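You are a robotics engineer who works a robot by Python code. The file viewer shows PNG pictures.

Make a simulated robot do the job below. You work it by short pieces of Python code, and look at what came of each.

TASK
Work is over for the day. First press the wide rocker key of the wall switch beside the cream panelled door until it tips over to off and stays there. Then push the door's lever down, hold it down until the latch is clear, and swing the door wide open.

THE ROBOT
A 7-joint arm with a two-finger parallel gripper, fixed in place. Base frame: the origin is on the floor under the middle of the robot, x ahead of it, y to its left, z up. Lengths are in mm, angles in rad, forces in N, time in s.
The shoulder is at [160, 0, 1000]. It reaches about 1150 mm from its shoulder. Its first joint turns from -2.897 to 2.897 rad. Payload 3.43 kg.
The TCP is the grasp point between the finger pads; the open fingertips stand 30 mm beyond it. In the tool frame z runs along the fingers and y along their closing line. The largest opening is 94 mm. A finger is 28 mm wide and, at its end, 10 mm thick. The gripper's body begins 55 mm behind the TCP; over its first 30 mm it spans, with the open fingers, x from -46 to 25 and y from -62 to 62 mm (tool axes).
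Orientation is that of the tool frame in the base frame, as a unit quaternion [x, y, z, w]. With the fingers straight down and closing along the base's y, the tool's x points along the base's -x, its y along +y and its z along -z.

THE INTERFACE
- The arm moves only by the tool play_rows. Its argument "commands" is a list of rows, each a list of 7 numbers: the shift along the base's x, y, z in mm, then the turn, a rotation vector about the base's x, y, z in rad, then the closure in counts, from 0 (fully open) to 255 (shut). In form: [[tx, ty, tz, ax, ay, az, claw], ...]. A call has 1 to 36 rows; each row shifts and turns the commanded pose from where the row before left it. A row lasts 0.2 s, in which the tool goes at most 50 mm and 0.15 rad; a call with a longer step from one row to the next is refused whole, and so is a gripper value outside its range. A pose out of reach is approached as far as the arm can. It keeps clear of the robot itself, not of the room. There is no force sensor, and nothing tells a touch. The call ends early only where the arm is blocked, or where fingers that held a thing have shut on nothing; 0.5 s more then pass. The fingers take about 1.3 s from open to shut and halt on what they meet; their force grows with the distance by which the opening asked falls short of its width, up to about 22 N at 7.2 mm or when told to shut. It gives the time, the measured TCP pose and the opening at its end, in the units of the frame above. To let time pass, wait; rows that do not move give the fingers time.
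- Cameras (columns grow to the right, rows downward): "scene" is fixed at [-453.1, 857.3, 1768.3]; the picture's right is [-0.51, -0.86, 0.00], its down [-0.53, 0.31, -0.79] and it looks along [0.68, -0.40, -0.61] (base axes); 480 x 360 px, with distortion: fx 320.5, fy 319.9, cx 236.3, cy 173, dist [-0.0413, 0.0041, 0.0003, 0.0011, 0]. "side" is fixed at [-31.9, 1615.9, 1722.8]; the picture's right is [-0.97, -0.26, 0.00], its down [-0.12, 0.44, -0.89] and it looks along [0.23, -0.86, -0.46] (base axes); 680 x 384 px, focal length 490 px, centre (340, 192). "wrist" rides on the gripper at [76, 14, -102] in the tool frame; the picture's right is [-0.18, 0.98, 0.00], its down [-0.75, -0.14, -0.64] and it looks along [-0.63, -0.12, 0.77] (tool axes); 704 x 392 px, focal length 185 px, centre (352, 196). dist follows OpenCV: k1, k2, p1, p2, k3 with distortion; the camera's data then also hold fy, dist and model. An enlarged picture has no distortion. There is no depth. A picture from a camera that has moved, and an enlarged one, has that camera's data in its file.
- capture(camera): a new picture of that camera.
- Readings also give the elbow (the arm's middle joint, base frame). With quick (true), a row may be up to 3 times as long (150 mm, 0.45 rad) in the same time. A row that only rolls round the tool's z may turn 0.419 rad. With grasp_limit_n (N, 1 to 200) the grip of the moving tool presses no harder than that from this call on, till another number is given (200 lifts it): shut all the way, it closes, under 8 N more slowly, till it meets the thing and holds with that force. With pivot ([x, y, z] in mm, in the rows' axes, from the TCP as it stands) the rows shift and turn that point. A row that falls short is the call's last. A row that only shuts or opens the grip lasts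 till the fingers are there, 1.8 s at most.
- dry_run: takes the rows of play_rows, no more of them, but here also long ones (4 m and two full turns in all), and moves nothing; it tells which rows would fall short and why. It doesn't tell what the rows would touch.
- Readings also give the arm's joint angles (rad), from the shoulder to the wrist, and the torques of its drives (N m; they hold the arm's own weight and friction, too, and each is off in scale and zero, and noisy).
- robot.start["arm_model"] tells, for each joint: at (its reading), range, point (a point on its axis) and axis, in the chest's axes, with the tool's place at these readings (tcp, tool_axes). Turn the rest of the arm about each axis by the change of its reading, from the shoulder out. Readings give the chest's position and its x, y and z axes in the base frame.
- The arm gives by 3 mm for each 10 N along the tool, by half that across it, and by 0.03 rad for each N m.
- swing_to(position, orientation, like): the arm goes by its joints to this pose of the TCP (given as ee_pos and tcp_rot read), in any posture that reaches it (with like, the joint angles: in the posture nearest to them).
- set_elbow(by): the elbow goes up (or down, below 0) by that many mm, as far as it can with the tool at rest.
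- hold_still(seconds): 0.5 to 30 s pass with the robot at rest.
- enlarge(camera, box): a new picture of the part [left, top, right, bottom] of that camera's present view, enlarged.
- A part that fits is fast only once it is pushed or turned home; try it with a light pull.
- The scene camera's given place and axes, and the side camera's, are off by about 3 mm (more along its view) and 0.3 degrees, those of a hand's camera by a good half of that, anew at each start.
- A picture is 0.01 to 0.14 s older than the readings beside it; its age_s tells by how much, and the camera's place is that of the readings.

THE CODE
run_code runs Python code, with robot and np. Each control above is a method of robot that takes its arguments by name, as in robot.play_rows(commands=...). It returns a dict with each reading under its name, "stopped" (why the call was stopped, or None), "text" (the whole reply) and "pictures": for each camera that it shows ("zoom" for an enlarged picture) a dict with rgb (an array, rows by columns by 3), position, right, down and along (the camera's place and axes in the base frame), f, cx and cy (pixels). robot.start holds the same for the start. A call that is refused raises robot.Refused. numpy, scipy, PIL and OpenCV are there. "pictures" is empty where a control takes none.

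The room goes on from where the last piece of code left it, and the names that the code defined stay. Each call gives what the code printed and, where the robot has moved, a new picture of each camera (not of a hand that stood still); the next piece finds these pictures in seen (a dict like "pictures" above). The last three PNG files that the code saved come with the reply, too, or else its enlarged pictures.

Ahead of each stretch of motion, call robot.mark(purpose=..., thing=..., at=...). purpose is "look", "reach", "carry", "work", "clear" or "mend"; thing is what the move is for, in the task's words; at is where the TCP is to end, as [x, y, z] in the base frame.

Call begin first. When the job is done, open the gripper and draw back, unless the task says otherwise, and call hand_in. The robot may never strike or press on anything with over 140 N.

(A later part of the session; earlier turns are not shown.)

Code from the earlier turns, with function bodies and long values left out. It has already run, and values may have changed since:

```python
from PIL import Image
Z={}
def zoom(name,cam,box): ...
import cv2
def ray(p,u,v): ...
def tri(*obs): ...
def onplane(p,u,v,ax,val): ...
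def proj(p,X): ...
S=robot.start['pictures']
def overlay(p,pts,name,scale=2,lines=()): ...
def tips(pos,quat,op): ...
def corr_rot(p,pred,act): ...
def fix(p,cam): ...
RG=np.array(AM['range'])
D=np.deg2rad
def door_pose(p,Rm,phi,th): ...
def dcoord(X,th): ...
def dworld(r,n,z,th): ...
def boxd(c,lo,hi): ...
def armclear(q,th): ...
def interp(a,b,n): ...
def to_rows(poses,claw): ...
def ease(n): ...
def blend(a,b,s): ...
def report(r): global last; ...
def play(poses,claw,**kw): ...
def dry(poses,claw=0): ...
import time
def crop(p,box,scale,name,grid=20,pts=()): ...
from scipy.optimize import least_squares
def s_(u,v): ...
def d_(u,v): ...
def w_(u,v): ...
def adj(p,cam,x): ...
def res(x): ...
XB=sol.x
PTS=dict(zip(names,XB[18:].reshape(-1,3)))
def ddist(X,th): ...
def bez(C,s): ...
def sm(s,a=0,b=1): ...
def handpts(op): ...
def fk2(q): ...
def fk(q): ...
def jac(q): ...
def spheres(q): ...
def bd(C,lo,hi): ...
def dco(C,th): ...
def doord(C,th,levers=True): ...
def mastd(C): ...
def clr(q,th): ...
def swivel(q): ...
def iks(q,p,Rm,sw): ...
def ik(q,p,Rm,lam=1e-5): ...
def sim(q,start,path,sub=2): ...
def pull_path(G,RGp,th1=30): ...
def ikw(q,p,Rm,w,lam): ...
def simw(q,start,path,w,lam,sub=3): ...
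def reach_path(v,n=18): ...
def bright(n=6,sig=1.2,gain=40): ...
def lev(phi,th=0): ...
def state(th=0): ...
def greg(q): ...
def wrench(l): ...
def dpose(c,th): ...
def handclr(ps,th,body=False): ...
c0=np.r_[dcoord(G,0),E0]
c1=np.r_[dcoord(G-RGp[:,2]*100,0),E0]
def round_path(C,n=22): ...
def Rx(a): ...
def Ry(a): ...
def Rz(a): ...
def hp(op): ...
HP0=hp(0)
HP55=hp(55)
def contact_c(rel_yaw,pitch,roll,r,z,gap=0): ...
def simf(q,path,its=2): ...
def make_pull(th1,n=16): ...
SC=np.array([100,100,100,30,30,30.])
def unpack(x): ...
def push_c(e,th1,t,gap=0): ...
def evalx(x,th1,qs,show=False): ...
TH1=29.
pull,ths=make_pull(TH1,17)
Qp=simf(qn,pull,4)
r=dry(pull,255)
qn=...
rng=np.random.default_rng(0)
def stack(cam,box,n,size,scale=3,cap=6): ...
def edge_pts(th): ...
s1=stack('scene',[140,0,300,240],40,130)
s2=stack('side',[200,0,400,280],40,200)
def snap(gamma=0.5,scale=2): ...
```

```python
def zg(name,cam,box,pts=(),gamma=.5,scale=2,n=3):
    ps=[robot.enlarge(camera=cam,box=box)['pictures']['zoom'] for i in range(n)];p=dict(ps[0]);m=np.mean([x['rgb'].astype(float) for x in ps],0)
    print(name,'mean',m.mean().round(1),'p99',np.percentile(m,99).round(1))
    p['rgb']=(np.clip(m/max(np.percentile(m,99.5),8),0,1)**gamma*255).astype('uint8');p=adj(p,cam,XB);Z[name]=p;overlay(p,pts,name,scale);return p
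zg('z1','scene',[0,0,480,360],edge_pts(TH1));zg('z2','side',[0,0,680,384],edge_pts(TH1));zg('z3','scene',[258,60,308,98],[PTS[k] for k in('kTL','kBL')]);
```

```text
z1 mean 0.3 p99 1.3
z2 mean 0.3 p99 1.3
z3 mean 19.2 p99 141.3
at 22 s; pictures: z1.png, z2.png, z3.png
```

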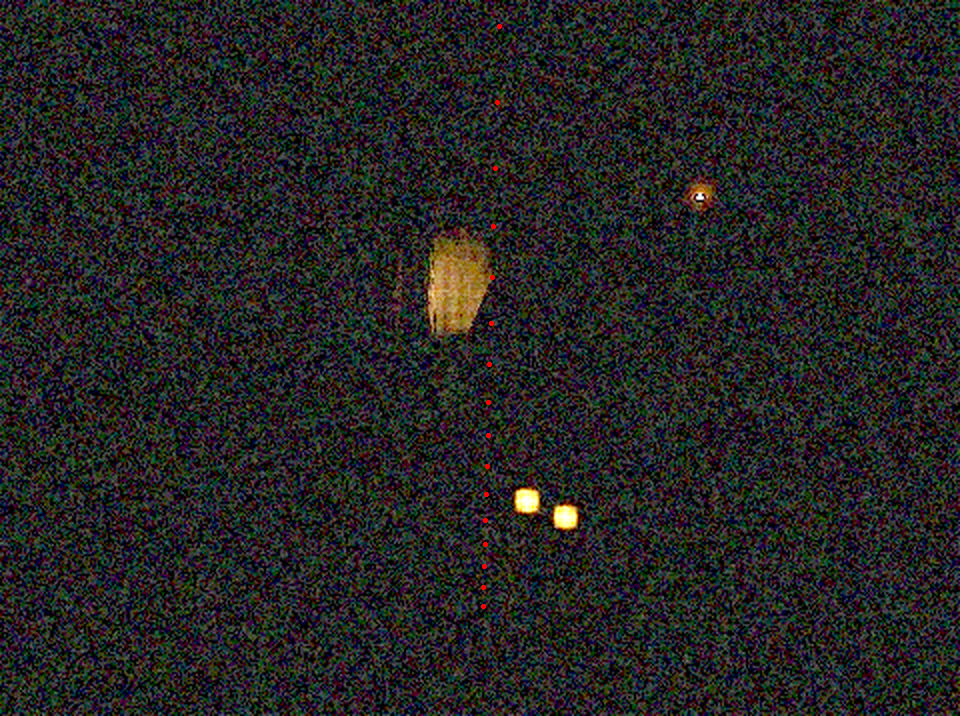

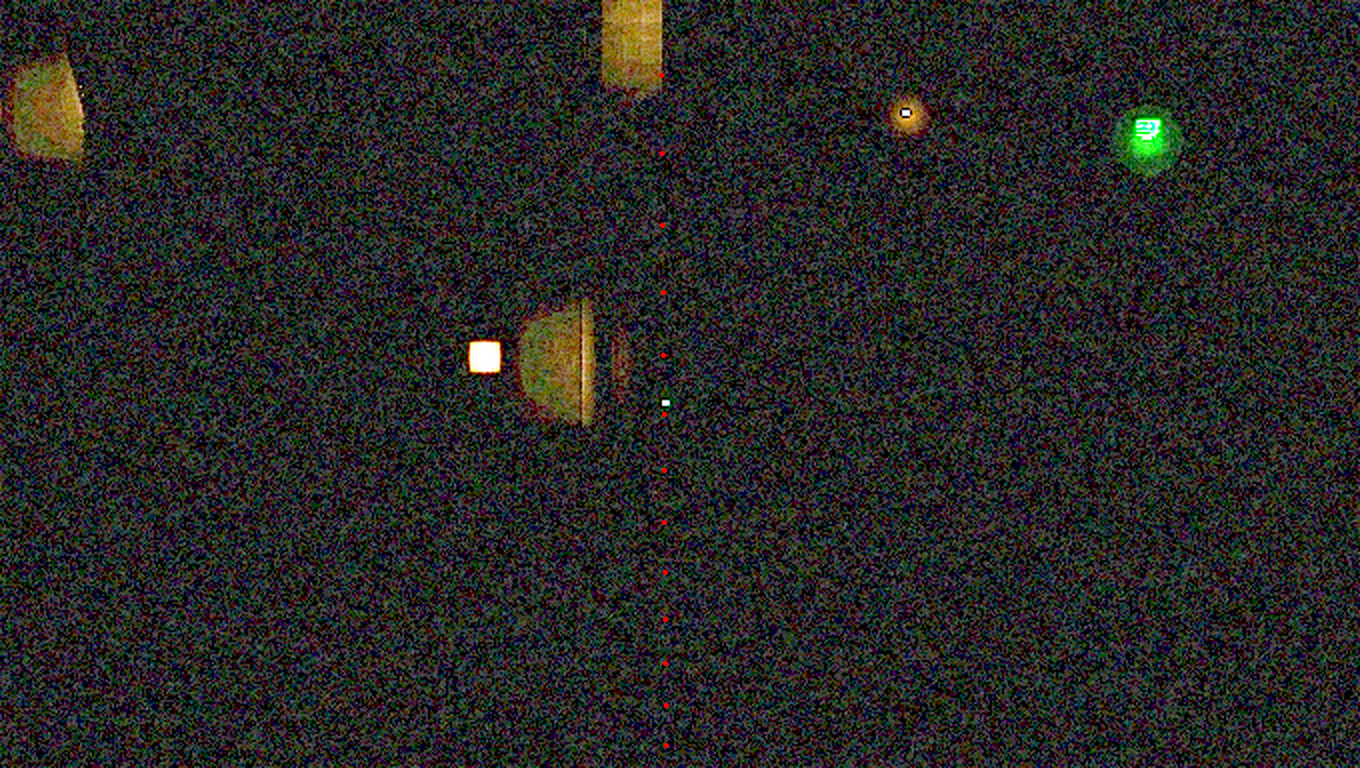

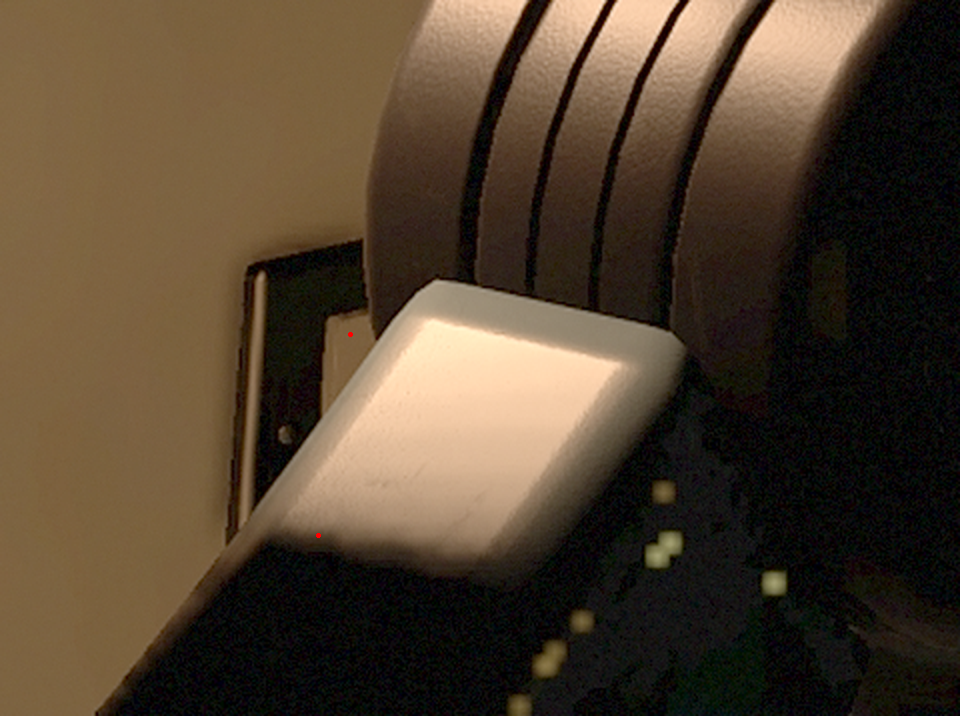

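```python
qn=np.array(last['joint angles'])
def info(q,th,op=0):
    p,Rm,_=fk(q);Cs,rs=spheres(q);hx=p+hp(op)@Rm.T
    return '%s %s sw %d door %d mast %d hand %d body %d wall %d'%(dcoord(p,D(th)).round(),q.round(2),np.rad2deg(swivel(q)),(doord(Cs,D(th))-rs).min(),(mastd(Cs)-rs).min(),doord(hx,D(th)).min(),doord(hx[HP0[:,2]<-50],D(th)).min(),684-max((Cs[:,0]+rs).max(),hx[:,0].max()))
def push_pose(t,ry0,ry1,pitch,roll,r,z,gap=0):
    s=(t-TH1)/(86-TH1);return dpose(contact_c(ry0+(ry1-ry0)*s,pitch,roll,r,z,gap),t)
print('rows only')
for ry0,pitch,roll,r,z,mid in[(130,20,90,570,1170,[[790,150,1120,35,22,30],[930,60,1230,30,25,70],[930,-190,1200,40,25,90],[760,-230,1170,100,20,90]]),
                           (150,50,120,735,1150,[[790,150,1080,60,35,50],[930,70,1130,90,75,90],[930,-120,1130,110,80,100],[800,-180,1150,150,55,120]])]:
    C=[c0,c1]+mid+[contact_c(ry0,pitch,roll,r,z,40)]
    P=[dpose(bez(C,s),TH1) for s in np.linspace(0,1,49)[1:]];T=list(np.linspace(TH1,86,24));P2=[push_pose(t,ry0,190,pitch,roll,r,z) for t in T]
    Q=simf(qn,P+P2,3);T=[TH1]*48+T
    for q,t in list(zip(Q,T))[2::3]:print(round(t),info(q,t))
    dry((P+P2)[1::2])
```

```text
rows only
29 [ 657.   75. 1033.] [-1.26  0.39  0.46  2.18  1.76 -1.44 -1.93] sw -9 door 93 mast 80 hand 45 body 86 wall 337
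29 [ 684.   93. 1052.] [-1.29  0.34  0.48  2.21  1.81 -1.46 -1.89] sw -9 door 118 mast 69 hand 64 body 103 wall 366
29 [ 715.  101. 1073.] [-1.31  0.27  0.51  2.24  1.87 -1.47 -1.83] sw -7 door 146 mast 55 hand 72 body 110 wall 388
29 [ 748.  100. 1096.] [-1.32  0.18  0.53  2.29  1.92 -1.47 -1.75] sw -5 door 153 mast 35 hand 71 body 109 wall 402
29 [ 780.   87. 1118.] [-1.31  0.07  0.54  2.34  1.96 -1.43 -1.67] sw -2 door 147 mast 20 hand 59 body 107 wall 406
29 [ 809.   66. 1139.] [-1.3  -0.07  0.53  2.4   1.99 -1.37 -1.61] sw 2 door 137 mast 16 hand 44 body 93 wall 401
29 [ 832.   35. 1157.] [-1.29 -0.21  0.48  2.47  1.99 -1.28 -1.56] sw 6 door 126 mast 34 hand 31 body 90 wall 386
29 [ 848.   -1. 1171.] [-1.28 -0.35  0.4   2.54  1.95 -1.15 -1.53] sw 10 door 116 mast 63 hand 33 body 84 wall 361
29 [ 854.  -41. 1181.] [-1.28 -0.47  0.26  2.59  1.86 -0.99 -1.52] sw 10 door 111 mast 99 hand 38 body 70 wall 330
29 [ 849.  -81. 1186.] [-1.3  -0.56  0.07  2.64  1.7  -0.8  -1.5 ] sw 4 door 110 mast 143 hand 49 body 57 wall 293
29 [ 833. -117. 1188.] [-1.34 -0.6  -0.16  2.65  1.47 -0.58 -1.45] sw -9 door 104 mast 195 hand 53 body 53 wall 255
29 [ 803. -145. 1186.] [-1.51 -0.61 -0.48  2.62  1.15 -0.4  -1.36] sw -26 door 98 mast 255 hand 44 body 44 wall 218
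29 [ 763. -162. 1183.] [-1.81 -0.67 -0.83  2.55  0.91 -0.27 -1.36] sw -40 door 96 mast 297 hand 47 body 47 wall 178
29 [ 712. -164. 1180.] [-2.08 -0.73 -1.1   2.43  0.78 -0.1  -1.45] sw -48 door 98 mast 307 hand 59 body 59 wall 137
29 [ 654. -149. 1179.] [-2.33 -0.75 -1.31  2.28  0.71  0.1  -1.52] sw -50 door 104 mast 310 hand 58 body 58 wall 111
29 [ 592. -115. 1180.] [-2.59 -0.75 -1.48  2.11  0.65  0.29 -1.56] sw -50 door 90 mast 309 hand 33 body 38 wall 83
34 [ 590.  -76. 1180.] [-2.69 -0.74 -1.41  2.18  0.71  0.1  -1.53] sw -50 door 59 mast 306 hand -6 body 6 wall 126
41 [ 587.  -78. 1180.] [-2.84 -0.73 -1.4   2.2   0.74 -0.05 -1.5 ] sw -49 door 70 mast 302 hand -6 body 17 wall 117
49 [ 584.  -80. 1180.] [-3.03 -0.72 -1.44  2.17  0.76 -0.17 -1.47] sw -48 door 80 mast 295 hand -5 body 28 wall 116
56 [ 580.  -80. 1180.] [-3.25 -0.7  -1.53  2.09  0.78 -0.25 -1.45] sw -46 door 87 mast 285 hand -5 body 39 wall 129
64 [ 577.  -80. 1180.] [-3.48 -0.69 -1.67  1.97  0.81 -0.28 -1.45] sw -44 door 91 mast 273 hand -5 body 48 wall 155
71 [ 573.  -80. 1180.] [-3.71 -0.69 -1.85  1.81  0.86 -0.27 -1.47] sw -41 door 93 mast 260 hand -5 body 57 wall 191
79 [ 569.  -79. 1180.] [-3.96 -0.69 -2.08  1.62  0.95 -0.19 -1.52] sw -36 door 93 mast 233 hand -5 body 60 wall 240
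86 [ 565.  -80. 1180.] [-4.26 -0.68 -2.46  1.39  1.12 -0.02 -1.55] sw -24 door 92 mast 155 hand -5 body 52 wall 316
rows 36 max step 64.8 0.164 would fall short: row 13, 14, 15, 16, 17, 18, 19, 20, 21, 22 (row 13: joint 4 at its end (1 is at the shoulder); short by 8.0 mm and 0.017 rad; another posture of the arm reaches the last pose)
29 [ 657.   75. 1031.] [-1.25  0.38  0.46  2.2   1.74 -1.41 -1.92] sw -9 door 93 mast 81 hand 46 body 84 wall 337
29 [ 684.   94. 1044.] [-1.25  0.31  0.51  2.25  1.77 -1.36 -1.86] sw -8 door 121 mast 75 hand 65 body 95 wall 367
29 [ 715.  103. 1056.] [-1.23  0.2   0.56  2.32  1.81 -1.24 -1.79] sw -6 door 139 mast 59 hand 76 body 93 wall 391
29 [ 748.  103. 1069.] [-1.18  0.05  0.59  2.39  1.86 -1.04 -1.76] sw -1 door 130 mast 39 hand 79 body 83 wall 408
29 [ 780.   95. 1080.] [-1.15 -0.12  0.55  2.46  1.99 -0.8  -1.84] sw 4 door 119 mast 40 hand 74 body 75 wall 418
29 [ 810.   78. 1092.] [-1.22 -0.28  0.38  2.52  2.22 -0.6  -2.07] sw 7 door 107 mast 66 hand 55 body 55 wall 416
29 [ 836.   53. 1102.] [-1.41 -0.38  0.1   2.54  2.47 -0.56 -2.37] sw 3 door 97 mast 103 hand 43 body 43 wall 393
29 [ 854.   23. 1112.] [-1.61 -0.48 -0.18  2.54  2.63 -0.62 -2.6 ] sw -7 door 92 mast 144 hand 47 body 52 wall 365
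29 [ 865.  -10. 1121.] [-1.74 -0.57 -0.39  2.52  2.71 -0.71 -2.77] sw -20 door 92 mast 179 hand 54 body 57 wall 333
29 [ 867.  -45. 1129.] [-1.84 -0.64 -0.55  2.49  2.73 -0.8  -2.9 ] sw -32 door 89 mast 220 hand 57 body 62 wall 299
29 [ 860.  -78. 1136.] [-1.93 -0.7  -0.7   2.44  2.73 -0.87 -3.02] sw -42 door 87 mast 264 hand 56 body 63 wall 264
29 [ 845. -105. 1143.] [-2.02 -0.76 -0.83  2.38  2.73 -0.91 -3.13] sw -50 door 91 mast 308 hand 53 body 59 wall 226
29 [ 823. -125. 1150.] [-2.13 -0.81 -0.94  2.31  2.73 -0.95 -3.21] sw -57 door 96 mast 314 hand 52 body 52 wall 190
29 [ 796. -135. 1157.] [-2.24 -0.87 -1.03  2.24  2.74 -0.97 -3.28] sw -62 door 100 mast 318 hand 47 body 47 wall 156
29 [ 769. -132. 1165.] [-2.35 -0.91 -1.09  2.18  2.75 -0.98 -3.31] sw -65 door 98 mast 321 hand 43 body 43 wall 130
29 [ 745. -115. 1173.] [-2.43 -0.91 -1.12  2.14  2.77 -0.95 -3.3 ] sw -66 door 84 mast 321 hand 31 body 31 wall 126
34 [ 744.  -76. 1173.] [-2.49 -0.77 -1.06  2.23  2.82 -0.77 -3.16] sw -54 door 47 mast 311 hand -6 body -6 wall 155
41 [ 742.  -77. 1173.] [-2.58 -0.6  -1.03  2.24  2.89 -0.61 -3.04] sw -41 door 51 mast 238 hand -5 body -3 wall 197
49 [ 740.  -78. 1173.] [-2.74 -0.42 -1.1   2.19  2.97 -0.5  -2.95] sw -28 door 54 mast 178 hand -5 body -1 wall 254
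56 [ 739.  -78. 1173.] [-3.12 -0.25 -1.41  2.07  3.08 -0.44 -2.91] sw -17 door 56 mast 124 hand -6 body 1 wall 321
64 [ 737.  -78. 1173.] [-3.88 -0.23 -2.09  1.9   3.01 -0.44 -2.74] sw -13 door 57 mast 94 hand -5 body 4 wall 363
71 [ 735.  -78. 1173.] [-4.31 -0.37 -2.43  1.67  2.82 -0.5  -2.52] sw -15 door 58 mast 87 hand -5 body 7 wall 383
79 [ 733.  -78. 1173.] [-4.53 -0.54 -2.58  1.39  2.73 -0.61 -2.43] sw -17 door 57 mast 58 hand -5 body 9 wall 411
86 [ 732.  -78. 1173.] [-4.67 -0.75 -2.65  1.    2.7  -0.77 -2.44] sw -20 door 56 mast 57 hand -5 body 12 wall 445
rows 36 max step 71.8 0.122 would fall short: row 30, 31, 32, 33, 34, 35, 36 (row 30: joint 1, 5 at its end (1 is at the shoulder); short by 65.0 mm and 0.035 rad; another posture of the arm reaches the last pose)
at 22 s; pictures: scene, wrist, side
```

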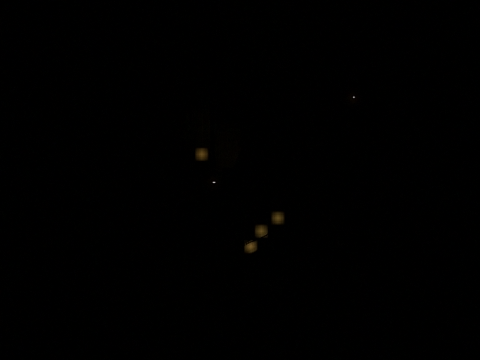

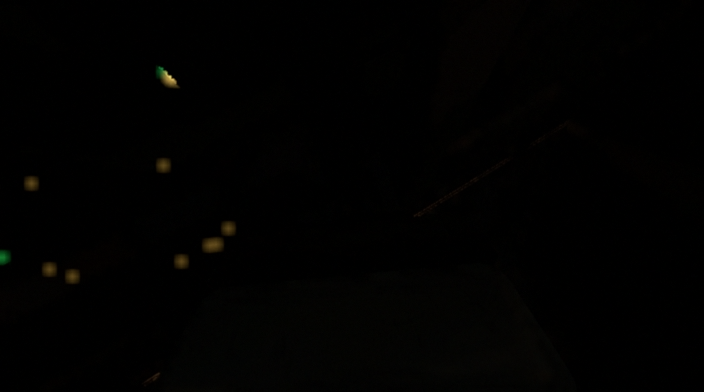

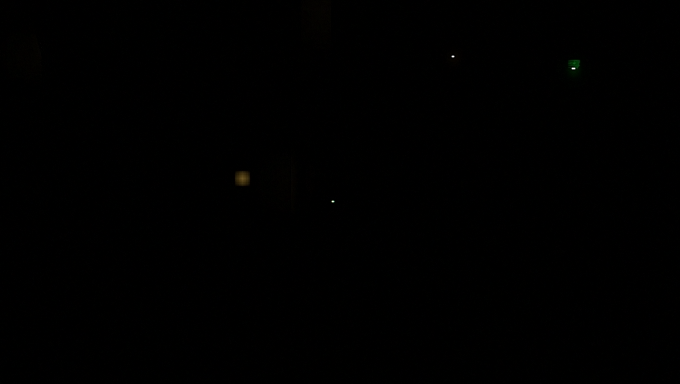

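```python
y0=np.r_[(np.array([[800,130,1110,35,22,30],[875,50,1220,35,22,55],[870,-70,1240,40,20,75]])/SC).ravel(),155/30,15/30,80/30,7.3,11.8,-5/10]
GAP=60
qB0=np.array([-0.4,0.1,0.3,2.3,1.8,1.3,-1.3])
def iksq3(q,p,Rm,q3):
    q=q.copy();q[2]=q3;idx=[0,1,3,4,5,6]
    for it in range(40):
        p1,R1,P,W=fk2(q);e=np.r_[(p-p1)/1000,cv2.Rodrigues(Rm@R1.T)[0].ravel()]
        if np.linalg.norm(e)<1e-7:break
        J=np.vstack([np.cross(W,p1-P).T/1000,W.T])[:,idx];dq=np.linalg.solve(J.T@J+1e-9*np.eye(6),J.T@e);q[idx]+=dq*min(1,.4/np.abs(dq).max())
        if np.abs(dq).max()<1e-7:break
    return q
y0[-1]=0.3
def build(y,nA=16,nP=14):
    C=[c0,c1]+list(y[:18].reshape(3,6)*SC);ry0,pitch,roll=y[18:21]*30;r,z=y[21:23]*100
    PA=[dpose(bez(C,s),TH1) for s in np.linspace(0,1,nA+1)[1:]];QA=simf(qn,PA,3)
    B=push_pose(TH1,ry0,185,pitch,roll,r,z,GAP);qB=iksq3(qB0,*B,y[23]);QS=np.array([QA[-1]+(qB-QA[-1])*s for s in np.linspace(0,1,11)[1:]])
    T=list(np.linspace(TH1,86,nP));PP=[push_pose(t,ry0,185,pitch,roll,r,z) for t in T];QP=simf(qB,PP,3)
    return C,PA,B,qB,np.vstack([QA,QS,QP]),[TH1]*(nA+10)+T
def ev(y):
    C,PA,B,qB,Q,T=build(y);F=[fk(q) for q in Q]
    dq=np.diff(np.vstack([qn,Q]),axis=0)*np.array([1,1.5,1,1,.6,.4,.4]);dp=np.diff([fk(qn)[0]]+[f[0] for f in F[:26]],axis=0)/150
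    out=list(dq.ravel())+list(dp.ravel())+list((y-y0)*.25)+[(y[21]-7.3)*5,max(0,11.6-y[22])*5]
    for i,(f,q,t) in enumerate(zip(F,Q,T)):
        Cs,rs=spheres(q);dd=(doord(Cs,D(t))-rs).min();dm=(mastd(Cs)-rs).min();hx=f[0]+(HP55 if i<8 else HP0)@f[1].T
        dh=doord(hx,D(t)).min() if i<26 else doord(hx[HP0[:,2]<-50],D(t)).min();dw=684-max((Cs[:,0]+rs).max(),hx[:,0].max())
        need=0 if i<2 else 42 if i<15 else 60 if i<25 else 25
        out+=[max(0,55-dd)/15,max(0,45-dm)/15,max(0,need-dh)/10,max(0,70-dw)/15,max(0,q[3]-2.5)*25]+list(np.maximum(0,np.maximum(RG[:,0]+.25-q,q-RG[:,1]+.25))[[0,1,2,4,5,6]]*5)
    return np.array(out)
t0=time.time();s=least_squares(ev,y0,max_nfev=30,diff_step=1e-3);Y=s.x;print(s.cost,time.time()-t0)
C,PA,B,qB,Q,T=build(Y);print(np.array(C).round(),Y[18:21]*30,Y[21:])
for i,(q,t) in enumerate(zip(Q,T)):print(i,round(t),info(q,t,55 if i<8 else 0))
```

```text
10.416469777379687 14.454313278198242
[[ 636.   49. 1018.   30.   22.   12.]
 [ 683.  129. 1055.   30.   22.   12.]
 [ 832.  157.  997.   26.   65.   15.]
 [ 902.    8. 1087.   31.   58.   31.]
 [ 911. -243. 1173.   17.   65.   52.]] [150.04  -31.905 135.649] [ 7.066 12.405  0.726]
0 29 [ 650.   67. 1025.] [-1.24  0.4   0.45  2.18  1.75 -1.42 -1.94] sw -10 door 84 mast 86 hand 26 body 78 wall 316
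1 29 [ 668.   83. 1029.] [-1.24  0.38  0.48  2.19  1.81 -1.41 -1.95] sw -10 door 97 mast 80 hand 41 body 91 wall 338
2 29 [ 689.   95. 1032.] [-1.24  0.34  0.52  2.2   1.88 -1.38 -1.96] sw -10 door 110 mast 77 hand 52 body 99 wall 357
3 29 [ 711.  102. 1033.] [-1.22  0.3   0.56  2.23  1.96 -1.34 -1.96] sw -9 door 125 mast 75 hand 58 body 102 wall 373
4 29 [ 735.  105. 1035.] [-1.2   0.25  0.6   2.26  2.04 -1.29 -1.97] sw -8 door 138 mast 66 hand 60 body 100 wall 385
5 29 [ 759.  103. 1037.] [-1.16  0.18  0.63  2.29  2.13 -1.22 -1.99] sw -6 door 141 mast 57 hand 57 body 94 wall 394
6 29 [ 782.   95. 1041.] [-1.12  0.11  0.65  2.33  2.22 -1.14 -2.03] sw -4 door 131 mast 50 hand 49 body 88 wall 398
7 29 [ 805.   81. 1046.] [-1.07  0.02  0.65  2.38  2.32 -1.07 -2.09] sw 0 door 119 mast 44 hand 41 body 75 wall 396
8 29 [ 827.   61. 1055.] [-1.03 -0.08  0.62  2.42  2.42 -1.   -2.17] sw 3 door 105 mast 44 hand 49 body 52 wall 409
9 29 [ 846.   35. 1065.] [-1.01 -0.19  0.55  2.46  2.52 -0.95 -2.27] sw 6 door 92 mast 56 hand 40 body 40 wall 394
10 29 [ 864.    4. 1078.] [-1.   -0.28  0.45  2.49  2.6  -0.93 -2.38] sw 9 door 82 mast 72 hand 53 body 53 wall 370
11 29 [ 879.  -34. 1094.] [-0.99 -0.36  0.33  2.5   2.64 -0.93 -2.47] sw 9 door 80 mast 98 hand 61 body 61 wall 342
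12 29 [ 891.  -78. 1111.] [-0.97 -0.42  0.2   2.5   2.66 -0.95 -2.55] sw 7 door 88 mast 127 hand 58 body 58 wall 307
13 29 [ 901. -128. 1131.] [-0.93 -0.46  0.07  2.47  2.65 -0.96 -2.61] sw 3 door 98 mast 161 hand 63 body 63 wall 268
14 29 [ 907. -183. 1151.] [-0.88 -0.46 -0.06  2.42  2.65 -0.97 -2.66] sw -2 door 110 mast 197 hand 87 body 87 wall 224
15 29 [ 911. -243. 1173.] [-0.84 -0.42 -0.18  2.34  2.66 -0.98 -2.7 ] sw -7 door 136 mast 229 hand 138 body 138 wall 175
16 29 [ 846. -263. 1174.] [-0.73 -0.35 -0.09  2.34  2.56 -0.7  -2.61] sw -2 door 115 mast 211 hand 121 body 121 wall 134
17 29 [ 783. -270. 1173.] [-0.63 -0.27 -0.    2.33  2.47 -0.42 -2.51] sw 0 door 100 mast 187 hand 108 body 108 wall 95
18 29 [ 724. -265. 1169.] [-0.53 -0.19  0.09  2.33  2.38 -0.13 -2.42] sw 1 door 94 mast 165 hand 101 body 101 wall 72
19 29 [ 675. -247. 1162.] [-0.43 -0.12  0.18  2.33  2.29  0.15 -2.32] sw 1 door 97 mast 154 hand 98 body 98 wall 65
20 29 [ 640. -220. 1156.] [-0.33 -0.04  0.27  2.32  2.2   0.44 -2.22] sw 0 door 106 mast 156 hand 86 body 86 wall 66
21 29 [ 621. -188. 1154.] [-0.23  0.04  0.36  2.32  2.1   0.72 -2.13] sw 0 door 112 mast 171 hand 69 body 69 wall 67
22 29 [ 621. -158. 1160.] [-0.13  0.12  0.45  2.32  2.01  1.01 -2.03] sw -3 door 108 mast 197 hand 60 body 60 wall 77
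23 29 [ 638. -136. 1175.] [-0.03  0.19  0.54  2.32  1.92  1.29 -1.94] sw -6 door 108 mast 229 hand 52 body 52 wall 85
24 29 [ 672. -128. 1198.] [ 0.08  0.27  0.63  2.31  1.83  1.57 -1.84] sw -9 door 114 mast 256 hand 42 body 60 wall 85
25 29 [ 719. -138. 1225.] [ 0.18  0.35  0.73  2.31  1.74  1.86 -1.74] sw -13 door 128 mast 270 hand 53 body 80 wall 71
26 29 [ 719.  -78. 1225.] [ 0.12  0.3   0.78  2.38  1.83  1.82 -1.81] sw -12 door 68 mast 266 hand -6 body 22 wall 124
27 33 [ 718.  -78. 1225.] [ 0.06  0.26  0.83  2.45  1.95  1.79 -1.88] sw -11 door 70 mast 249 hand -6 body 25 wall 178
28 38 [ 717.  -79. 1225.] [-0.02  0.23  0.89  2.5   2.09  1.74 -1.96] sw -10 door 73 mast 227 hand -6 body 29 wall 229
29 42 [ 716.  -79. 1225.] [-0.13  0.23  0.95  2.51  2.24  1.68 -2.04] sw -11 door 75 mast 213 hand -6 body 32 wall 279
30 47 [ 715.  -79. 1225.] [-0.25  0.26  0.99  2.5   2.38  1.62 -2.15] sw -12 door 77 mast 207 hand -6 body 36 wall 303
31 51 [ 714.  -80. 1225.] [-0.39  0.31  1.02  2.46  2.51  1.56 -2.26] sw -15 door 79 mast 204 hand -6 body 39 wall 291
32 55 [ 713.  -80. 1225.] [-0.53  0.38  1.02  2.39  2.63  1.5  -2.38] sw -19 door 80 mast 201 hand -5 body 43 wall 280
33 60 [ 712.  -80. 1225.] [-0.67  0.45  1.    2.3   2.71  1.46 -2.49] sw -22 door 82 mast 193 hand -5 body 46 wall 275
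34 64 [ 710.  -80. 1225.] [-0.8   0.52  0.97  2.2   2.78  1.42 -2.58] sw -24 door 83 mast 189 hand -5 body 46 wall 278
35 68 [ 709.  -81. 1225.] [-0.92  0.59  0.93  2.08  2.83  1.38 -2.65] sw -27 door 83 mast 184 hand -6 body 45 wall 286
36 73 [ 708.  -81. 1225.] [-1.02  0.66  0.9   1.94  2.86  1.33 -2.7 ] sw -29 door 84 mast 173 hand -6 body 43 wall 298
37 77 [ 707.  -80. 1225.] [-1.11  0.73  0.86  1.79  2.89  1.27 -2.75] sw -31 door 84 mast 164 hand -6 body 42 wall 314
38 82 [ 706.  -80. 1225.] [-1.2   0.81  0.83  1.63  2.9   1.21 -2.78] sw -32 door 83 mast 161 hand -6 body 41 wall 332
39 86 [ 704.  -80. 1225.] [-1.28  0.89  0.79  1.45  2.91  1.13 -2.81] sw -33 door 83 mast 164 hand -5 body 39 wall 354
at 22 s; pictures: none, as the robot has not moved
```

```python
def push_pose2(t,y,gap=0):
    ry0,pitch,roll=y[18:21]*30;r,z=y[21:23]*100;s=(t-TH1)/(86-TH1)
    ry=float(bez([ry0,y[24]*30,y[25]*30,y[26]*30],s));return dpose(contact_c(ry,pitch+(y[27]*30-pitch)*s,roll,r,z,gap),t)
def build(y,qseed,nA=14,nP=14):
    C=[c0,c1]+list(y[:18].reshape(3,6)*SC)
    PA=[dpose(bez(C,s),TH1) for s in np.linspace(0,1,nA+1)[1:]];QA=simf(qn,PA,3)
    B=push_pose2(TH1,y,GAP);qB=iksq3(qseed,*B,y[23]);QS=np.array([QA[-1]+(qB-QA[-1])*s for s in np.linspace(0,1,11)[1:]])
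    T=list(np.linspace(TH1,86,nP));PP=[push_pose2(t,y) for t in T];QP=simf(qB,PP,3)
    return C,PA,B,qB,np.vstack([QA,QS,QP]),[TH1]*(nA+10)+T
def ev(y,y0,qseed):
    C,PA,B,qB,Q,T=build(y,qseed);F=[fk(q) for q in Q]
    dq=np.diff(np.vstack([qn,Q]),axis=0)*np.array([1,1.5,1,1,.5,.4,.4]);dp=np.diff([fk(qn)[0]]+[f[0] for f in F[:24]],axis=0)/70
    reg=np.full(len(y),.15);reg[[4,10,16,19,27]]=.8
    out=list(dq.ravel())+list(dp.ravel())+list((y-y0)*reg)+[(y[21]-7.35)*8,max(0,11.6-y[22])*5]
    for i,(f,q,t) in enumerate(zip(F,Q,T)):
        Cs,rs=spheres(q);dd=(doord(Cs,D(t))-rs).min();dm=(mastd(Cs)-rs).min();hx=f[0]+(HP55 if i<8 else HP0)@f[1].T
        dh=doord(hx,D(t)).min() if i<24 else doord(hx[HP0[:,2]<-50],D(t)).min();dw=684-max((Cs[:,0]+rs).max(),hx[:,0].max())
        need=0 if i<2 else 40 if i<13 else 55 if i<23 else 15
        out+=[max(0,50-dd)/15,max(0,40-dm)/15,max(0,need-dh)/10,max(0,70-dw)/15,max(0,q[3]-2.5)*25]+list(np.maximum(0,np.maximum(RG[:,0]+.25-q,q-RG[:,1]+.25))[[0,1,2,4,5,6]]*5)
    return np.array(out)
SOL=[]
for roll,qseed,z,ry in[(90,[-0.5,-0.1,0.1,2.4,1.4,1.2,-1.9],12.2,150),(10,[-0.5,-0.1,0.1,2.4,-1.6,-1.2,-0.3],12.2,150),(90,[-0.5,-0.1,0.1,2.4,1.4,1.2,-1.9],11.7,165)]:
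    y0=np.r_[(np.array([[770,120,1090,30,25,20],[850,60,1190,30,25,30],[865,-30,1230,35,25,40]])/SC).ravel(),ry/30,20/30,roll/30,7.35,z,0.1,180/30,190/30,185/30,20/30]
    t0=time.time();s=least_squares(ev,y0,args=(y0,np.array(qseed)),max_nfev=40,diff_step=1e-3);SOL.append((s.x,np.array(qseed)));print('cost',s.cost,time.time()-t0)
    C,PA,B,qB,Q,T=build(s.x,np.array(qseed));print(np.array(C[2:]).round(),s.x[18:21]*30,s.x[21:24],s.x[24:]*30)
    for i,(q,t) in enumerate(zip(Q,T)):
        if i%2:print(i,round(t),info(q,t,55 if i<8 else 0))
```

```text
cost 4.061716643247728 21.957353591918945
[[ 751.  101.  970.   31.   33.   18.]
 [ 858.  101. 1130.   25.   46.   25.]
 [ 899. -106. 1225.   62.   39.   48.]] [102.626  10.784  57.359] [ 7.443 12.68  -0.424] [155.46  196.393 192.941  17.008]
1 29 [ 666.   83. 1028.] [-1.26  0.39  0.47  2.19  1.78 -1.43 -1.93] sw -10 door 95 mast 78 hand 41 body 93 wall 337
3 29 [ 701.   98. 1030.] [-1.27  0.34  0.52  2.23  1.87 -1.41 -1.89] sw -9 door 117 mast 71 hand 55 body 104 wall 366
5 29 [ 742.   97. 1040.] [-1.25  0.25  0.57  2.3   1.96 -1.35 -1.87] sw -7 door 145 mast 59 hand 53 body 98 wall 383
7 29 [ 785.   82. 1065.] [-1.2   0.08  0.6   2.37  2.07 -1.24 -1.92] sw -2 door 132 mast 37 hand 37 body 89 wall 390
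9 29 [ 829.   49. 1109.] [-1.15 -0.19  0.56  2.45  2.21 -1.08 -2.1 ] sw 7 door 117 mast 34 hand 37 body 65 wall 398
11 29 [ 869.  -11. 1166.] [-1.2  -0.49  0.31  2.5   2.3  -0.94 -2.4 ] sw 13 door 116 mast 72 hand 57 body 79 wall 367
13 29 [ 899. -106. 1225.] [-1.37 -0.77 -0.11  2.5   2.29 -0.82 -2.78] sw -12 door 153 mast 158 hand 99 body 121 wall 301
15 29 [ 854. -114. 1240.] [-1.32 -0.71 -0.18  2.5   2.18 -0.56 -2.76] sw -16 door 123 mast 183 hand 67 body 88 wall 272
17 29 [ 818. -120. 1255.] [-1.26 -0.66 -0.24  2.49  2.08 -0.29 -2.74] sw -18 door 102 mast 212 hand 54 body 65 wall 248
19 29 [ 792. -124. 1265.] [-1.21 -0.6  -0.3   2.48  1.97 -0.02 -2.72] sw -18 door 91 mast 239 hand 51 body 53 wall 231
21 29 [ 777. -127. 1272.] [-1.15 -0.55 -0.36  2.47  1.86  0.24 -2.71] sw -18 door 91 mast 257 hand 51 body 51 wall 212
23 29 [ 773. -128. 1274.] [-1.1  -0.5  -0.42  2.46  1.76  0.51 -2.69] sw -18 door 100 mast 261 hand 54 body 60 wall 199
25 33 [ 771.  -73. 1274.] [-1.16 -0.53 -0.2   2.5   1.91  0.43 -2.71] sw -10 door 71 mast 213 hand -6 body 44 wall 291
27 42 [ 764.  -79. 1274.] [-1.27 -0.44 -0.09  2.45  1.94  0.48 -2.7 ] sw -3 door 81 mast 161 hand -6 body 53 wall 362
29 51 [ 756.  -80. 1275.] [-1.33 -0.28  0.05  2.33  2.02  0.51 -2.74] sw 1 door 90 mast 106 hand -6 body 61 wall 416
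31 60 [ 748.  -79. 1275.] [-1.39 -0.08  0.15  2.15  2.05  0.48 -2.77] sw 0 door 95 mast 72 hand -6 body 65 wall 442
33 68 [ 742.  -79. 1276.] [-1.44  0.13  0.22  1.91  2.01  0.38 -2.74] sw -1 door 96 mast 56 hand -6 body 59 wall 432
35 77 [ 739.  -79. 1276.] [-1.48  0.34  0.29  1.62  1.89  0.21 -2.63] sw -6 door 93 mast 37 hand -5 body 53 wall 431
37 86 [ 738.  -82. 1292.] [-1.47  0.57  0.47  1.27  1.91 -0.07 -2.72] sw -15 door 96 mast 39 hand -2 body 57 wall 428
cost 3.6472188679027435 26.829284191131592
[[ 902.  134.  910.   28.   27.  -29.]
 [ 872.    2. 1169.   -7.   36.  -31.]
 [ 828. -135. 1231.   64.   29.   36.]] [ 98.581   0.817 -11.431] [ 7.362 13.114 -0.487] [138.679 193.218 194.353  11.023]
1 29 [ 680.   85. 1023.] [-1.28  0.39  0.48  2.22  1.79 -1.46 -1.98] sw -10 door 96 mast 75 hand 44 body 97 wall 346
3 29 [ 739.   99. 1018.] [-1.31  0.36  0.54  2.29  1.91 -1.49 -2.06] sw -10 door 115 mast 63 hand 59 body 114 wall 387
5 29 [ 796.   90. 1025.] [-1.3   0.27  0.6   2.37  2.04 -1.48 -2.18] sw -9 door 150 mast 48 hand 51 body 113 wall 406
7 29 [ 836.   59. 1057.] [-1.23  0.1   0.63  2.44  2.15 -1.42 -2.36] sw -3 door 139 mast 35 hand 37 body 99 wall 398
9 29 [ 854.    8. 1112.] [-1.13 -0.16  0.57  2.48  2.18 -1.29 -2.57] sw 5 door 109 mast 43 hand 45 body 60 wall 375
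11 29 [ 849.  -58. 1178.] [-1.09 -0.42  0.33  2.5   2.08 -1.03 -2.71] sw 11 door 83 mast 82 hand 40 body 40 wall 314
13 29 [ 828. -135. 1231.] [-1.21 -0.61 -0.14  2.5   1.96 -0.5  -2.77] sw -9 door 98 mast 192 hand 63 body 63 wall 237
15 29 [ 808. -168. 1275.] [-1.22 -0.6  -0.21  2.5   1.39 -0.49 -2.46] sw -13 door 96 mast 211 hand 54 body 54 wall 196
17 29 [ 790. -176. 1314.] [-1.24 -0.59 -0.28  2.49  0.83 -0.48 -2.15] sw -16 door 95 mast 228 hand 55 body 55 wall 180
19 29 [ 775. -164. 1337.] [-1.26 -0.57 -0.35  2.48  0.26 -0.46 -1.84] sw -19 door 92 mast 246 hand 54 body 54 wall 186
21 29 [ 767. -143. 1336.] [-1.27 -0.56 -0.42  2.47 -0.31 -0.45 -1.53] sw -22 door 89 mast 263 hand 55 body 55 wall 184
23 29 [ 766. -126. 1312.] [-1.29 -0.55 -0.49  2.47 -0.87 -0.44 -1.22] sw -24 door 90 mast 272 hand 51 body 51 wall 173
25 33 [ 765.  -70. 1312.] [-1.16 -0.54 -0.14  2.5  -0.65 -0.43 -1.24] sw -7 door 63 mast 194 hand -5 body 41 wall 264
27 42 [ 760.  -77. 1313.] [-1.25 -0.47  0.01  2.46 -0.61 -0.43 -1.21] sw 0 door 74 mast 136 hand -6 body 50 wall 334
29 51 [ 752.  -80. 1314.] [-1.33 -0.31  0.12  2.34 -0.6  -0.45 -1.2 ] sw 3 door 86 mast 86 hand -6 body 60 wall 393
31 60 [ 744.  -80. 1315.] [-1.41 -0.11  0.17  2.15 -0.66 -0.45 -1.17] sw 1 door 96 mast 60 hand -6 body 66 wall 444
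33 68 [ 736.  -77. 1316.] [-1.46  0.1   0.21  1.9  -0.79 -0.39 -1.08] sw -1 door 97 mast 51 hand -6 body 70 wall 435
35 77 [ 731.  -79. 1316.] [-1.46  0.32  0.3   1.61 -0.93 -0.26 -0.99] sw -6 door 96 mast 42 hand -5 body 67 wall 429
37 86 [ 729.  -80. 1317.] [-1.48  0.56  0.43  1.25 -1.03 -0.   -0.96] sw -14 door 95 mast 39 hand -5 body 64 wall 428
cost 5.363482314968057 24.958220720291138
[[ 783.   38. 1013.   33.   27.   59.]
 [ 782.  190. 1050.   88.   28.   98.]
 [ 978. -166. 1085.  -57.   52.   49.]] [110.107  25.194 135.647] [ 7.351 11.763 -0.241] [209.267 184.789 209.378  17.246]
1 29 [ 668.   78. 1031.] [-1.26  0.38  0.46  2.21  1.77 -1.43 -1.85] sw -9 door 100 mast 77 hand 36 body 87 wall 334
3 29 [ 705.   87. 1035.] [-1.28  0.31  0.49  2.29  1.79 -1.39 -1.62] sw -8 door 128 mast 69 hand 43 body 90 wall 359
5 29 [ 742.   88. 1036.] [-1.29  0.23  0.52  2.38  1.8  -1.32 -1.35] sw -6 door 133 mast 55 hand 43 body 90 wall 377
7 29 [ 781.   81. 1040.] [-1.29  0.13  0.54  2.46  1.86 -1.24 -1.12] sw -4 door 132 mast 41 hand 38 body 82 wall 389
9 29 [ 826.   54. 1050.] [-1.27  0.02  0.54  2.5   2.06 -1.21 -1.03] sw 0 door 126 mast 38 hand 39 body 90 wall 398
11 29 [ 887.  -17. 1066.] [-1.17 -0.1   0.43  2.5   2.4  -1.29 -1.1 ] sw 2 door 91 mast 65 hand 39 body 39 wall 368
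13 29 [ 978. -166. 1085.] [-0.84 -0.21  0.01  2.47  2.69 -1.4  -1.31] sw 0 door 47 mast 184 hand 78 body 78 wall 240
15 29 [ 902. -224. 1079.] [-0.83 -0.23 -0.04  2.47  2.44 -0.98 -1.28] sw 0 door 66 mast 194 hand 59 body 59 wall 180
17 29 [ 825. -250. 1102.] [-0.81 -0.25 -0.09  2.47  2.2  -0.55 -1.26] sw -1 door 87 mast 200 hand 57 body 57 wall 134
19 29 [ 766. -237. 1138.] [-0.8  -0.27 -0.14  2.46  1.95 -0.12 -1.23] sw -2 door 109 mast 205 hand 56 body 56 wall 118
21 29 [ 742. -191. 1170.] [-0.78 -0.29 -0.19  2.46  1.71  0.3  -1.21] sw -4 door 101 mast 210 hand 60 body 60 wall 143
23 29 [ 761. -131. 1189.] [-0.77 -0.3  -0.24  2.46  1.46  0.73 -1.18] sw -5 door 95 mast 216 hand 48 body 48 wall 172
25 33 [ 756.  -76. 1189.] [-0.91 -0.31 -0.15  2.47  1.47  0.8  -1.2 ] sw -3 door 63 mast 211 hand -6 body 23 wall 247
27 42 [ 744.  -77. 1188.] [-1.06 -0.19 -0.08  2.39  1.47  0.95 -1.28] sw -1 door 83 mast 179 hand -5 body 41 wall 284
29 51 [ 735.  -80. 1188.] [-1.17 -0.06  0.04  2.28  1.56  0.92 -1.31] sw 0 door 92 mast 139 hand -5 body 50 wall 335
31 60 [ 730.  -80. 1187.] [-1.27  0.08  0.15  2.13  1.69  0.78 -1.33] sw 0 door 91 mast 107 hand -5 body 53 wall 400
33 68 [ 727.  -80. 1186.] [-1.37  0.24  0.21  1.94  1.81  0.59 -1.36] sw -3 door 89 mast 67 hand -5 body 55 wall 414
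35 77 [ 725.  -79. 1186.] [-1.47  0.42  0.23  1.68  1.85  0.44 -1.34] sw -5 door 87 mast 43 hand -5 body 52 wall 421
37 86 [ 721.  -80. 1185.] [-1.52  0.64  0.22  1.34  1.59  0.38 -1.07] sw -7 door 81 mast 42 hand -6 body 39 wall 431
at 22 s; pictures: none, as the robot has not moved
```

```python
GAP=45
def push3(t,y,gap=0):
    e=y[24:];s=(t-TH1)/(86-TH1);ry=float(bez(e[0:4]*30,s));pitch=float(bez(e[4:7]*30,s));roll=float(bez(e[7:9]*30,s))
    return dpose(contact_c(ry,pitch,roll,e[9]*100,e[10]*100,gap),t)
def ctrl3(y):
    e=y[24:];return [c0,c1]+list(y[:24].reshape(4,6)*SC)+[contact_c(e[0]*30,e[4]*30,e[7]*30,e[9]*100,e[10]*100,GAP)]
def build3(y,nA=20,nP=16,q=None):
    C=ctrl3(y);PA=[dpose(bez(C,s),TH1) for s in np.linspace(0,1,nA+1)[1:]];T=list(np.linspace(TH1,86,nP));PP=[push3(t,y) for t in T]
    return C,PA+PP,simf(qn if q is None else q,PA+PP,3),[TH1]*nA+T
def ev3(y,y0):
    C,F,Q,T=build3(y)
    dq=np.diff(np.vstack([qn,Q]),axis=0)*np.array([1,1.5,1,1,.5,.4,.4]);dp=np.diff([fk(qn)[0]]+[f[0] for f in F[:21]],axis=0)/70
    reg=np.full(len(y),.12);reg[[3,4,5,9,10,11,15,16,17,21,22,23,28,29,30]]=.4
    out=list(dq.ravel())+list(dp.ravel())+list((y-y0)*reg)+[(y[33]-7.4)*8,max(0,11.6-y[34])*5]
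    for i,(f,q,t) in enumerate(zip(F,Q,T)):
        Cs,rs=spheres(q);dd=(doord(Cs,D(t))-rs).min();dm=(mastd(Cs)-rs).min();hx=f[0]+(HP55 if i<8 else HP0)@f[1].T
        dh=doord(hx,D(t)).min() if i<20 else doord(hx[HP0[:,2]<-50],D(t)).min()
        need=0 if i<2 else 42 if i<19 else 25
        out+=[max(0,50-dd)/15,max(0,(40 if i<20 else 55)-dm)/12,max(0,need-dh)/10,max(0,q[3]-2.49)*25]+list(np.maximum(0,np.maximum(RG[:,0]+.3-q,q-RG[:,1]+.3))[[0,1,2,4,5,6]]*5)
    return np.array(out)
SOL3=[]
for z,roll,pitch in[(12.6,60,10),(12.0,90,20),(12.9,70,0)]:
    y0=np.r_[(np.array([[760,115,1030,30,30,18],[860,95,1130,28,35,25],[900,-50,z*100-30,45,30,roll*.7],[830,-125,z*100,75,pitch+10,roll]])/SC).ravel(),np.array([103,150,195,200,pitch,pitch,15,roll,roll])/30,7.4,z]
    t0=time.time();s=least_squares(ev3,y0,args=(y0,),max_nfev=30,diff_step=1e-3);SOL3.append(s.x);print('cost',s.cost,time.time()-t0)
    C,F,Q,T=build3(s.x);print(np.array(C[2:]).round(),s.x[24:33]*30,s.x[33:])
    for i,(q,t) in enumerate(zip(Q,T)):
        if i%2:print(i,round(t),info(q,t,55 if i<8 else 0))
```

```text
cost 135.49854868948967 26.328484773635864
[[ 774.  108.  973.   35.   37.   19.]
 [ 888.  100. 1090.   33.   48.   25.]
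 [ 923.  -44. 1232.   44.   46.   43.]
 [ 843. -149. 1272.   68.   28.   64.]
 [ 754. -107. 1350.   89.   -2.   55.]] [ 88.699 114.388 200.119 216.582  -1.677  24.445  -9.778  54.658  58.41 ] [ 7.243 13.507]
1 29 [ 671.   84. 1028.] [-1.26  0.38  0.48  2.2   1.79 -1.42 -1.92] sw -10 door 100 mast 78 hand 42 body 93 wall 340
3 29 [ 714.   97. 1031.] [-1.26  0.31  0.54  2.27  1.88 -1.37 -1.89] sw -9 door 129 mast 72 hand 54 body 100 wall 371
5 29 [ 761.   94. 1044.] [-1.22  0.18  0.59  2.35  1.99 -1.28 -1.89] sw -6 door 139 mast 51 hand 49 body 93 wall 389
7 29 [ 805.   76. 1071.] [-1.17 -0.01  0.61  2.42  2.11 -1.15 -1.96] sw 0 door 129 mast 32 hand 37 body 85 wall 393
9 29 [ 840.   44. 1113.] [-1.15 -0.25  0.53  2.48  2.22 -1.03 -2.13] sw 9 door 120 mast 41 hand 41 body 67 wall 399
11 29 [ 860.    1. 1163.] [-1.18 -0.45  0.37  2.5   2.26 -0.95 -2.31] sw 13 door 114 mast 63 hand 47 body 74 wall 372
13 29 [ 861.  -45. 1214.] [-1.21 -0.59  0.18  2.49  2.19 -0.83 -2.43] sw 11 door 113 mast 89 hand 46 body 80 wall 333
15 29 [ 842.  -87. 1263.] [-1.22 -0.66  0.    2.47  2.03 -0.61 -2.47] sw 0 door 109 mast 136 hand 41 body 70 wall 287
17 29 [ 804. -112. 1306.] [-1.01 -0.64 -0.06  2.46  1.54 -0.14 -2.13] sw -4 door 91 mast 189 hand 41 body 53 wall 246
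19 29 [ 754. -107. 1350.] [-1.48 -0.6  -0.42  2.43  0.22 -0.36 -1.06] sw -24 door 58 mast 239 hand 24 body 24 wall 228
21 33 [ 754.  -65. 1351.] [-1.25 -0.55 -0.06  2.42  0.42 -0.3  -1.05] sw -3 door 46 mast 156 hand -9 body 27 wall 308
23 40 [ 752.  -72. 1354.] [-1.2  -0.51  0.13  2.35  0.52 -0.18 -1.04] sw 6 door 54 mast 97 hand -6 body 28 wall 375
25 48 [ 747.  -78. 1355.] [-1.41 -0.4   0.09  2.26  0.48 -0.15 -1.02] sw 3 door 69 mast 69 hand -6 body 40 wall 431
27 56 [ 739.  -81. 1356.] [-2.04 -0.26 -0.36  2.14  0.27 -0.17 -0.93] sw -7 door 85 mast 71 hand -6 body 53 wall 383
29 63 [ 729.  -79. 1355.] [-3.13 -0.28 -1.31  1.97 -0.14 -0.18 -0.71] sw -20 door 97 mast 107 hand -5 body 70 wall 312
31 71 [ 719.  -78. 1353.] [-3.68 -0.54 -1.66  1.76 -0.33 -0.14 -0.79] sw -38 door 96 mast 181 hand -6 body 66 wall 239
33 78 [ 711.  -80. 1350.] [-3.92 -0.86 -1.64  1.51 -0.5  -0.05 -0.91] sw -58 door 88 mast 249 hand -5 body 48 wall 209
35 86 [ 707.  -80. 1346.] [-4.13 -1.15 -1.5   1.22 -0.67  0.04 -1.07] sw -79 door 77 mast 234 hand -5 body 33 wall 242
cost 2.3355160465476086 23.23451566696167
[[ 801.   66.  988.   39.   49.   18.]
 [ 883.  170. 1060.   31.   59.   25.]
 [ 860.  -70. 1155.   36.   56.   65.]
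 [ 887. -131. 1217.   66.   47.   89.]
 [ 770. -103. 1253.   92.   20.   86.]] [ 92.176 130.425 199.885 207.035  19.504  22.193  -6.24   86.266 103.228] [ 7.418 12.428]
1 29 [ 673.   80. 1029.] [-1.24  0.37  0.49  2.21  1.8  -1.4  -1.94] sw -9 door 101 mast 79 hand 38 body 88 wall 338
3 29 [ 719.   92. 1031.] [-1.21  0.27  0.56  2.28  1.91 -1.3  -1.93] sw -8 door 132 mast 73 hand 48 body 90 wall 368
5 29 [ 766.   92. 1038.] [-1.16  0.14  0.62  2.35  2.05 -1.17 -1.94] sw -5 door 131 mast 53 hand 47 body 84 wall 388
7 29 [ 805.   79. 1054.] [-1.11 -0.02  0.63  2.42  2.22 -1.03 -2.  ] sw 0 door 121 mast 39 hand 40 body 77 wall 395
9 29 [ 834.   51. 1082.] [-1.08 -0.21  0.55  2.46  2.38 -0.93 -2.1 ] sw 7 door 107 mast 44 hand 44 body 52 wall 404
11 29 [ 852.   10. 1118.] [-1.08 -0.37  0.4   2.49  2.47 -0.86 -2.2 ] sw 11 door 94 mast 68 hand 42 body 60 wall 376
13 29 [ 856.  -38. 1157.] [-1.09 -0.5   0.22  2.49  2.48 -0.78 -2.28] sw 10 door 91 mast 103 hand 43 body 57 wall 336
15 29 [ 848.  -81. 1195.] [-1.12 -0.58  0.04  2.49  2.44 -0.63 -2.36] sw 2 door 97 mast 149 hand 44 body 49 wall 294
17 29 [ 822. -106. 1227.] [-1.22 -0.62 -0.17  2.48  2.37 -0.38 -2.45] sw -11 door 93 mast 198 hand 46 body 46 wall 261
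19 29 [ 770. -103. 1253.] [-1.32 -0.56 -0.37  2.48  2.25  0.04 -2.53] sw -19 door 68 mast 243 hand 27 body 27 wall 231
21 33 [ 770.  -62. 1253.] [-1.18 -0.54 -0.06  2.49  2.36  0.06 -2.45] sw -3 door 55 mast 171 hand -7 body 26 wall 308
23 40 [ 767.  -70. 1253.] [-1.23 -0.48  0.07  2.47  2.41  0.11 -2.41] sw 3 door 63 mast 124 hand -6 body 31 wall 376
25 48 [ 761.  -77. 1252.] [-1.27 -0.36  0.17  2.4   2.44  0.23 -2.4 ] sw 5 door 75 mast 86 hand -5 body 41 wall 436
27 56 [ 753.  -80. 1251.] [-1.3  -0.18  0.24  2.29  2.44  0.36 -2.42] sw 3 door 88 mast 61 hand -6 body 55 wall 459
29 63 [ 745.  -79. 1249.] [-1.35  0.03  0.27  2.12  2.39  0.48 -2.41] sw 0 door 97 mast 60 hand -6 body 68 wall 436
31 71 [ 737.  -79. 1246.] [-1.37  0.24  0.31  1.92  2.34  0.57 -2.4 ] sw -4 door 97 mast 68 hand -6 body 64 wall 418
33 78 [ 731.  -79. 1243.] [-1.4   0.44  0.33  1.68  2.33  0.61 -2.4 ] sw -8 door 91 mast 56 hand -5 body 52 wall 409
35 86 [ 728.  -77. 1240.] [-1.48  0.65  0.32  1.4   2.42  0.62 -2.45] sw -11 door 85 mast 55 hand -5 body 44 wall 419
cost 3.7715339210806436 21.71217155456543
[[ 779.  104.  966.   35.   38.   20.]
 [ 889.   99. 1085.   33.   48.   27.]
 [ 921.  -44. 1257.   44.   44.   51.]
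 [ 841. -148. 1302.   68.   17.   73.]
 [ 766. -105. 1333.   88.   -2.   64.]] [ 88.268 118.991 199.572 223.99   -1.788  38.658   1.488  64.345  64.366] [ 7.364 13.338]
1 29 [ 671.   83. 1027.] [-1.26  0.38  0.48  2.2   1.79 -1.42 -1.92] sw -10 door 100 mast 78 hand 41 body 92 wall 340
3 29 [ 715.   96. 1029.] [-1.26  0.31  0.54  2.27  1.88 -1.37 -1.87] sw -9 door 129 mast 72 hand 53 body 99 wall 371
5 29 [ 763.   93. 1042.] [-1.22  0.18  0.59  2.36  1.98 -1.27 -1.86] sw -6 door 138 mast 51 hand 48 body 92 wall 389
7 29 [ 807.   74. 1072.] [-1.18 -0.02  0.61  2.43  2.1  -1.15 -1.91] sw 0 door 130 mast 32 hand 37 body 86 wall 393
9 29 [ 841.   42. 1118.] [-1.16 -0.25  0.54  2.48  2.2  -1.05 -2.05] sw 9 door 122 mast 41 hand 40 body 70 wall 398
11 29 [ 861.    1. 1173.] [-1.18 -0.46  0.38  2.5   2.22 -0.96 -2.19] sw 15 door 118 mast 60 hand 47 body 81 wall 371
13 29 [ 862.  -45. 1228.] [-1.19 -0.61  0.21  2.49  2.13 -0.83 -2.26] sw 13 door 117 mast 83 hand 46 body 82 wall 332
15 29 [ 844.  -87. 1276.] [-1.17 -0.68  0.04  2.49  1.92 -0.57 -2.22] sw 3 door 115 mast 132 hand 43 body 70 wall 289
17 29 [ 810. -111. 1311.] [-1.2  -0.67 -0.15  2.49  1.22 -0.29 -1.68] sw -11 door 98 mast 191 hand 43 body 58 wall 251
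19 29 [ 766. -105. 1333.] [-1.81 -0.73 -0.56  2.48  0.66 -0.51 -1.43] sw -40 door 68 mast 237 hand 32 body 35 wall 235
21 33 [ 766.  -64. 1336.] [-1.65 -0.61 -0.27  2.45  0.91 -0.44 -1.45] sw -18 door 58 mast 155 hand -9 body 37 wall 313
23 40 [ 764.  -72. 1340.] [-1.4  -0.52  0.01  2.35  1.22 -0.17 -1.63] sw 0 door 63 mast 98 hand -6 body 35 wall 379
25 48 [ 758.  -78. 1342.] [-1.11 -0.43  0.29  2.24  1.34  0.12 -1.69] sw 12 door 72 mast 59 hand -6 body 42 wall 435
27 56 [ 749.  -81. 1344.] [-1.26 -0.25  0.27  2.09  1.34  0.2  -1.78] sw 5 door 84 mast 52 hand -6 body 52 wall 473
29 63 [ 739.  -79. 1343.] [-1.4  -0.04  0.19  1.91  1.44  0.33 -1.98] sw 0 door 93 mast 59 hand -6 body 60 wall 441
31 71 [ 729.  -79. 1342.] [-1.42  0.18  0.2   1.69  1.48  0.51 -2.12] sw -2 door 92 mast 75 hand -5 body 51 wall 426
33 78 [ 721.  -78. 1339.] [-1.42  0.41  0.24  1.41  1.5   0.64 -2.19] sw -6 door 80 mast 52 hand -5 body 36 wall 412
35 86 [ 716.  -78. 1335.] [-1.44  0.66  0.29  1.09  1.53  0.72 -2.23] sw -11 door 66 mast 70 hand -5 body 19 wall 405
at 22 s; pictures: none, as the robot has not moved
```

```python
Gp,Rg=lev(0,TH1)
path=[(Gp-Rg[:,2]*d,Rg) for d in(0,10,28,46,56)]
robot.mark(purpose='clear',thing="door's lever",at=[float(v) for v in path[-1][0]])
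play(path,105);qn=np.array(last['joint angles']);print(wrench(last).round(2))
zg('z1','scene',[200,20,320,110],edge_pts(TH1));zg('z2','side',[240,120,420,250],edge_pts(TH1));zg('z3','scene',[150,100,350,250],edge_pts(TH1));
```

```text
stopped None t 23.5 pos [296.1, 506.8, 1040.5] open 54.7
 err [ 0.8   -1.098  1.963] [ 0.003  0.004 -0.005]
 q [-1.274, 0.389, 0.478, 2.164, 1.794, -1.47, -1.957] elbow [207.6, 218.5, 1445.5]
 tau [0.05, -23.02, 2.04, -7.75, -0.59, -1.1, -0.04]
[-0.48  0.85 -0.74 -0.15 -0.18 -0.28]
z1 mean 10.2 p99 64.7
z2 mean 2.7 p99 56.3
z3 mean 4.7 p99 50.3
at 24 s; pictures: scene, wrist, side, z1.png, z2.png, z3.png
```

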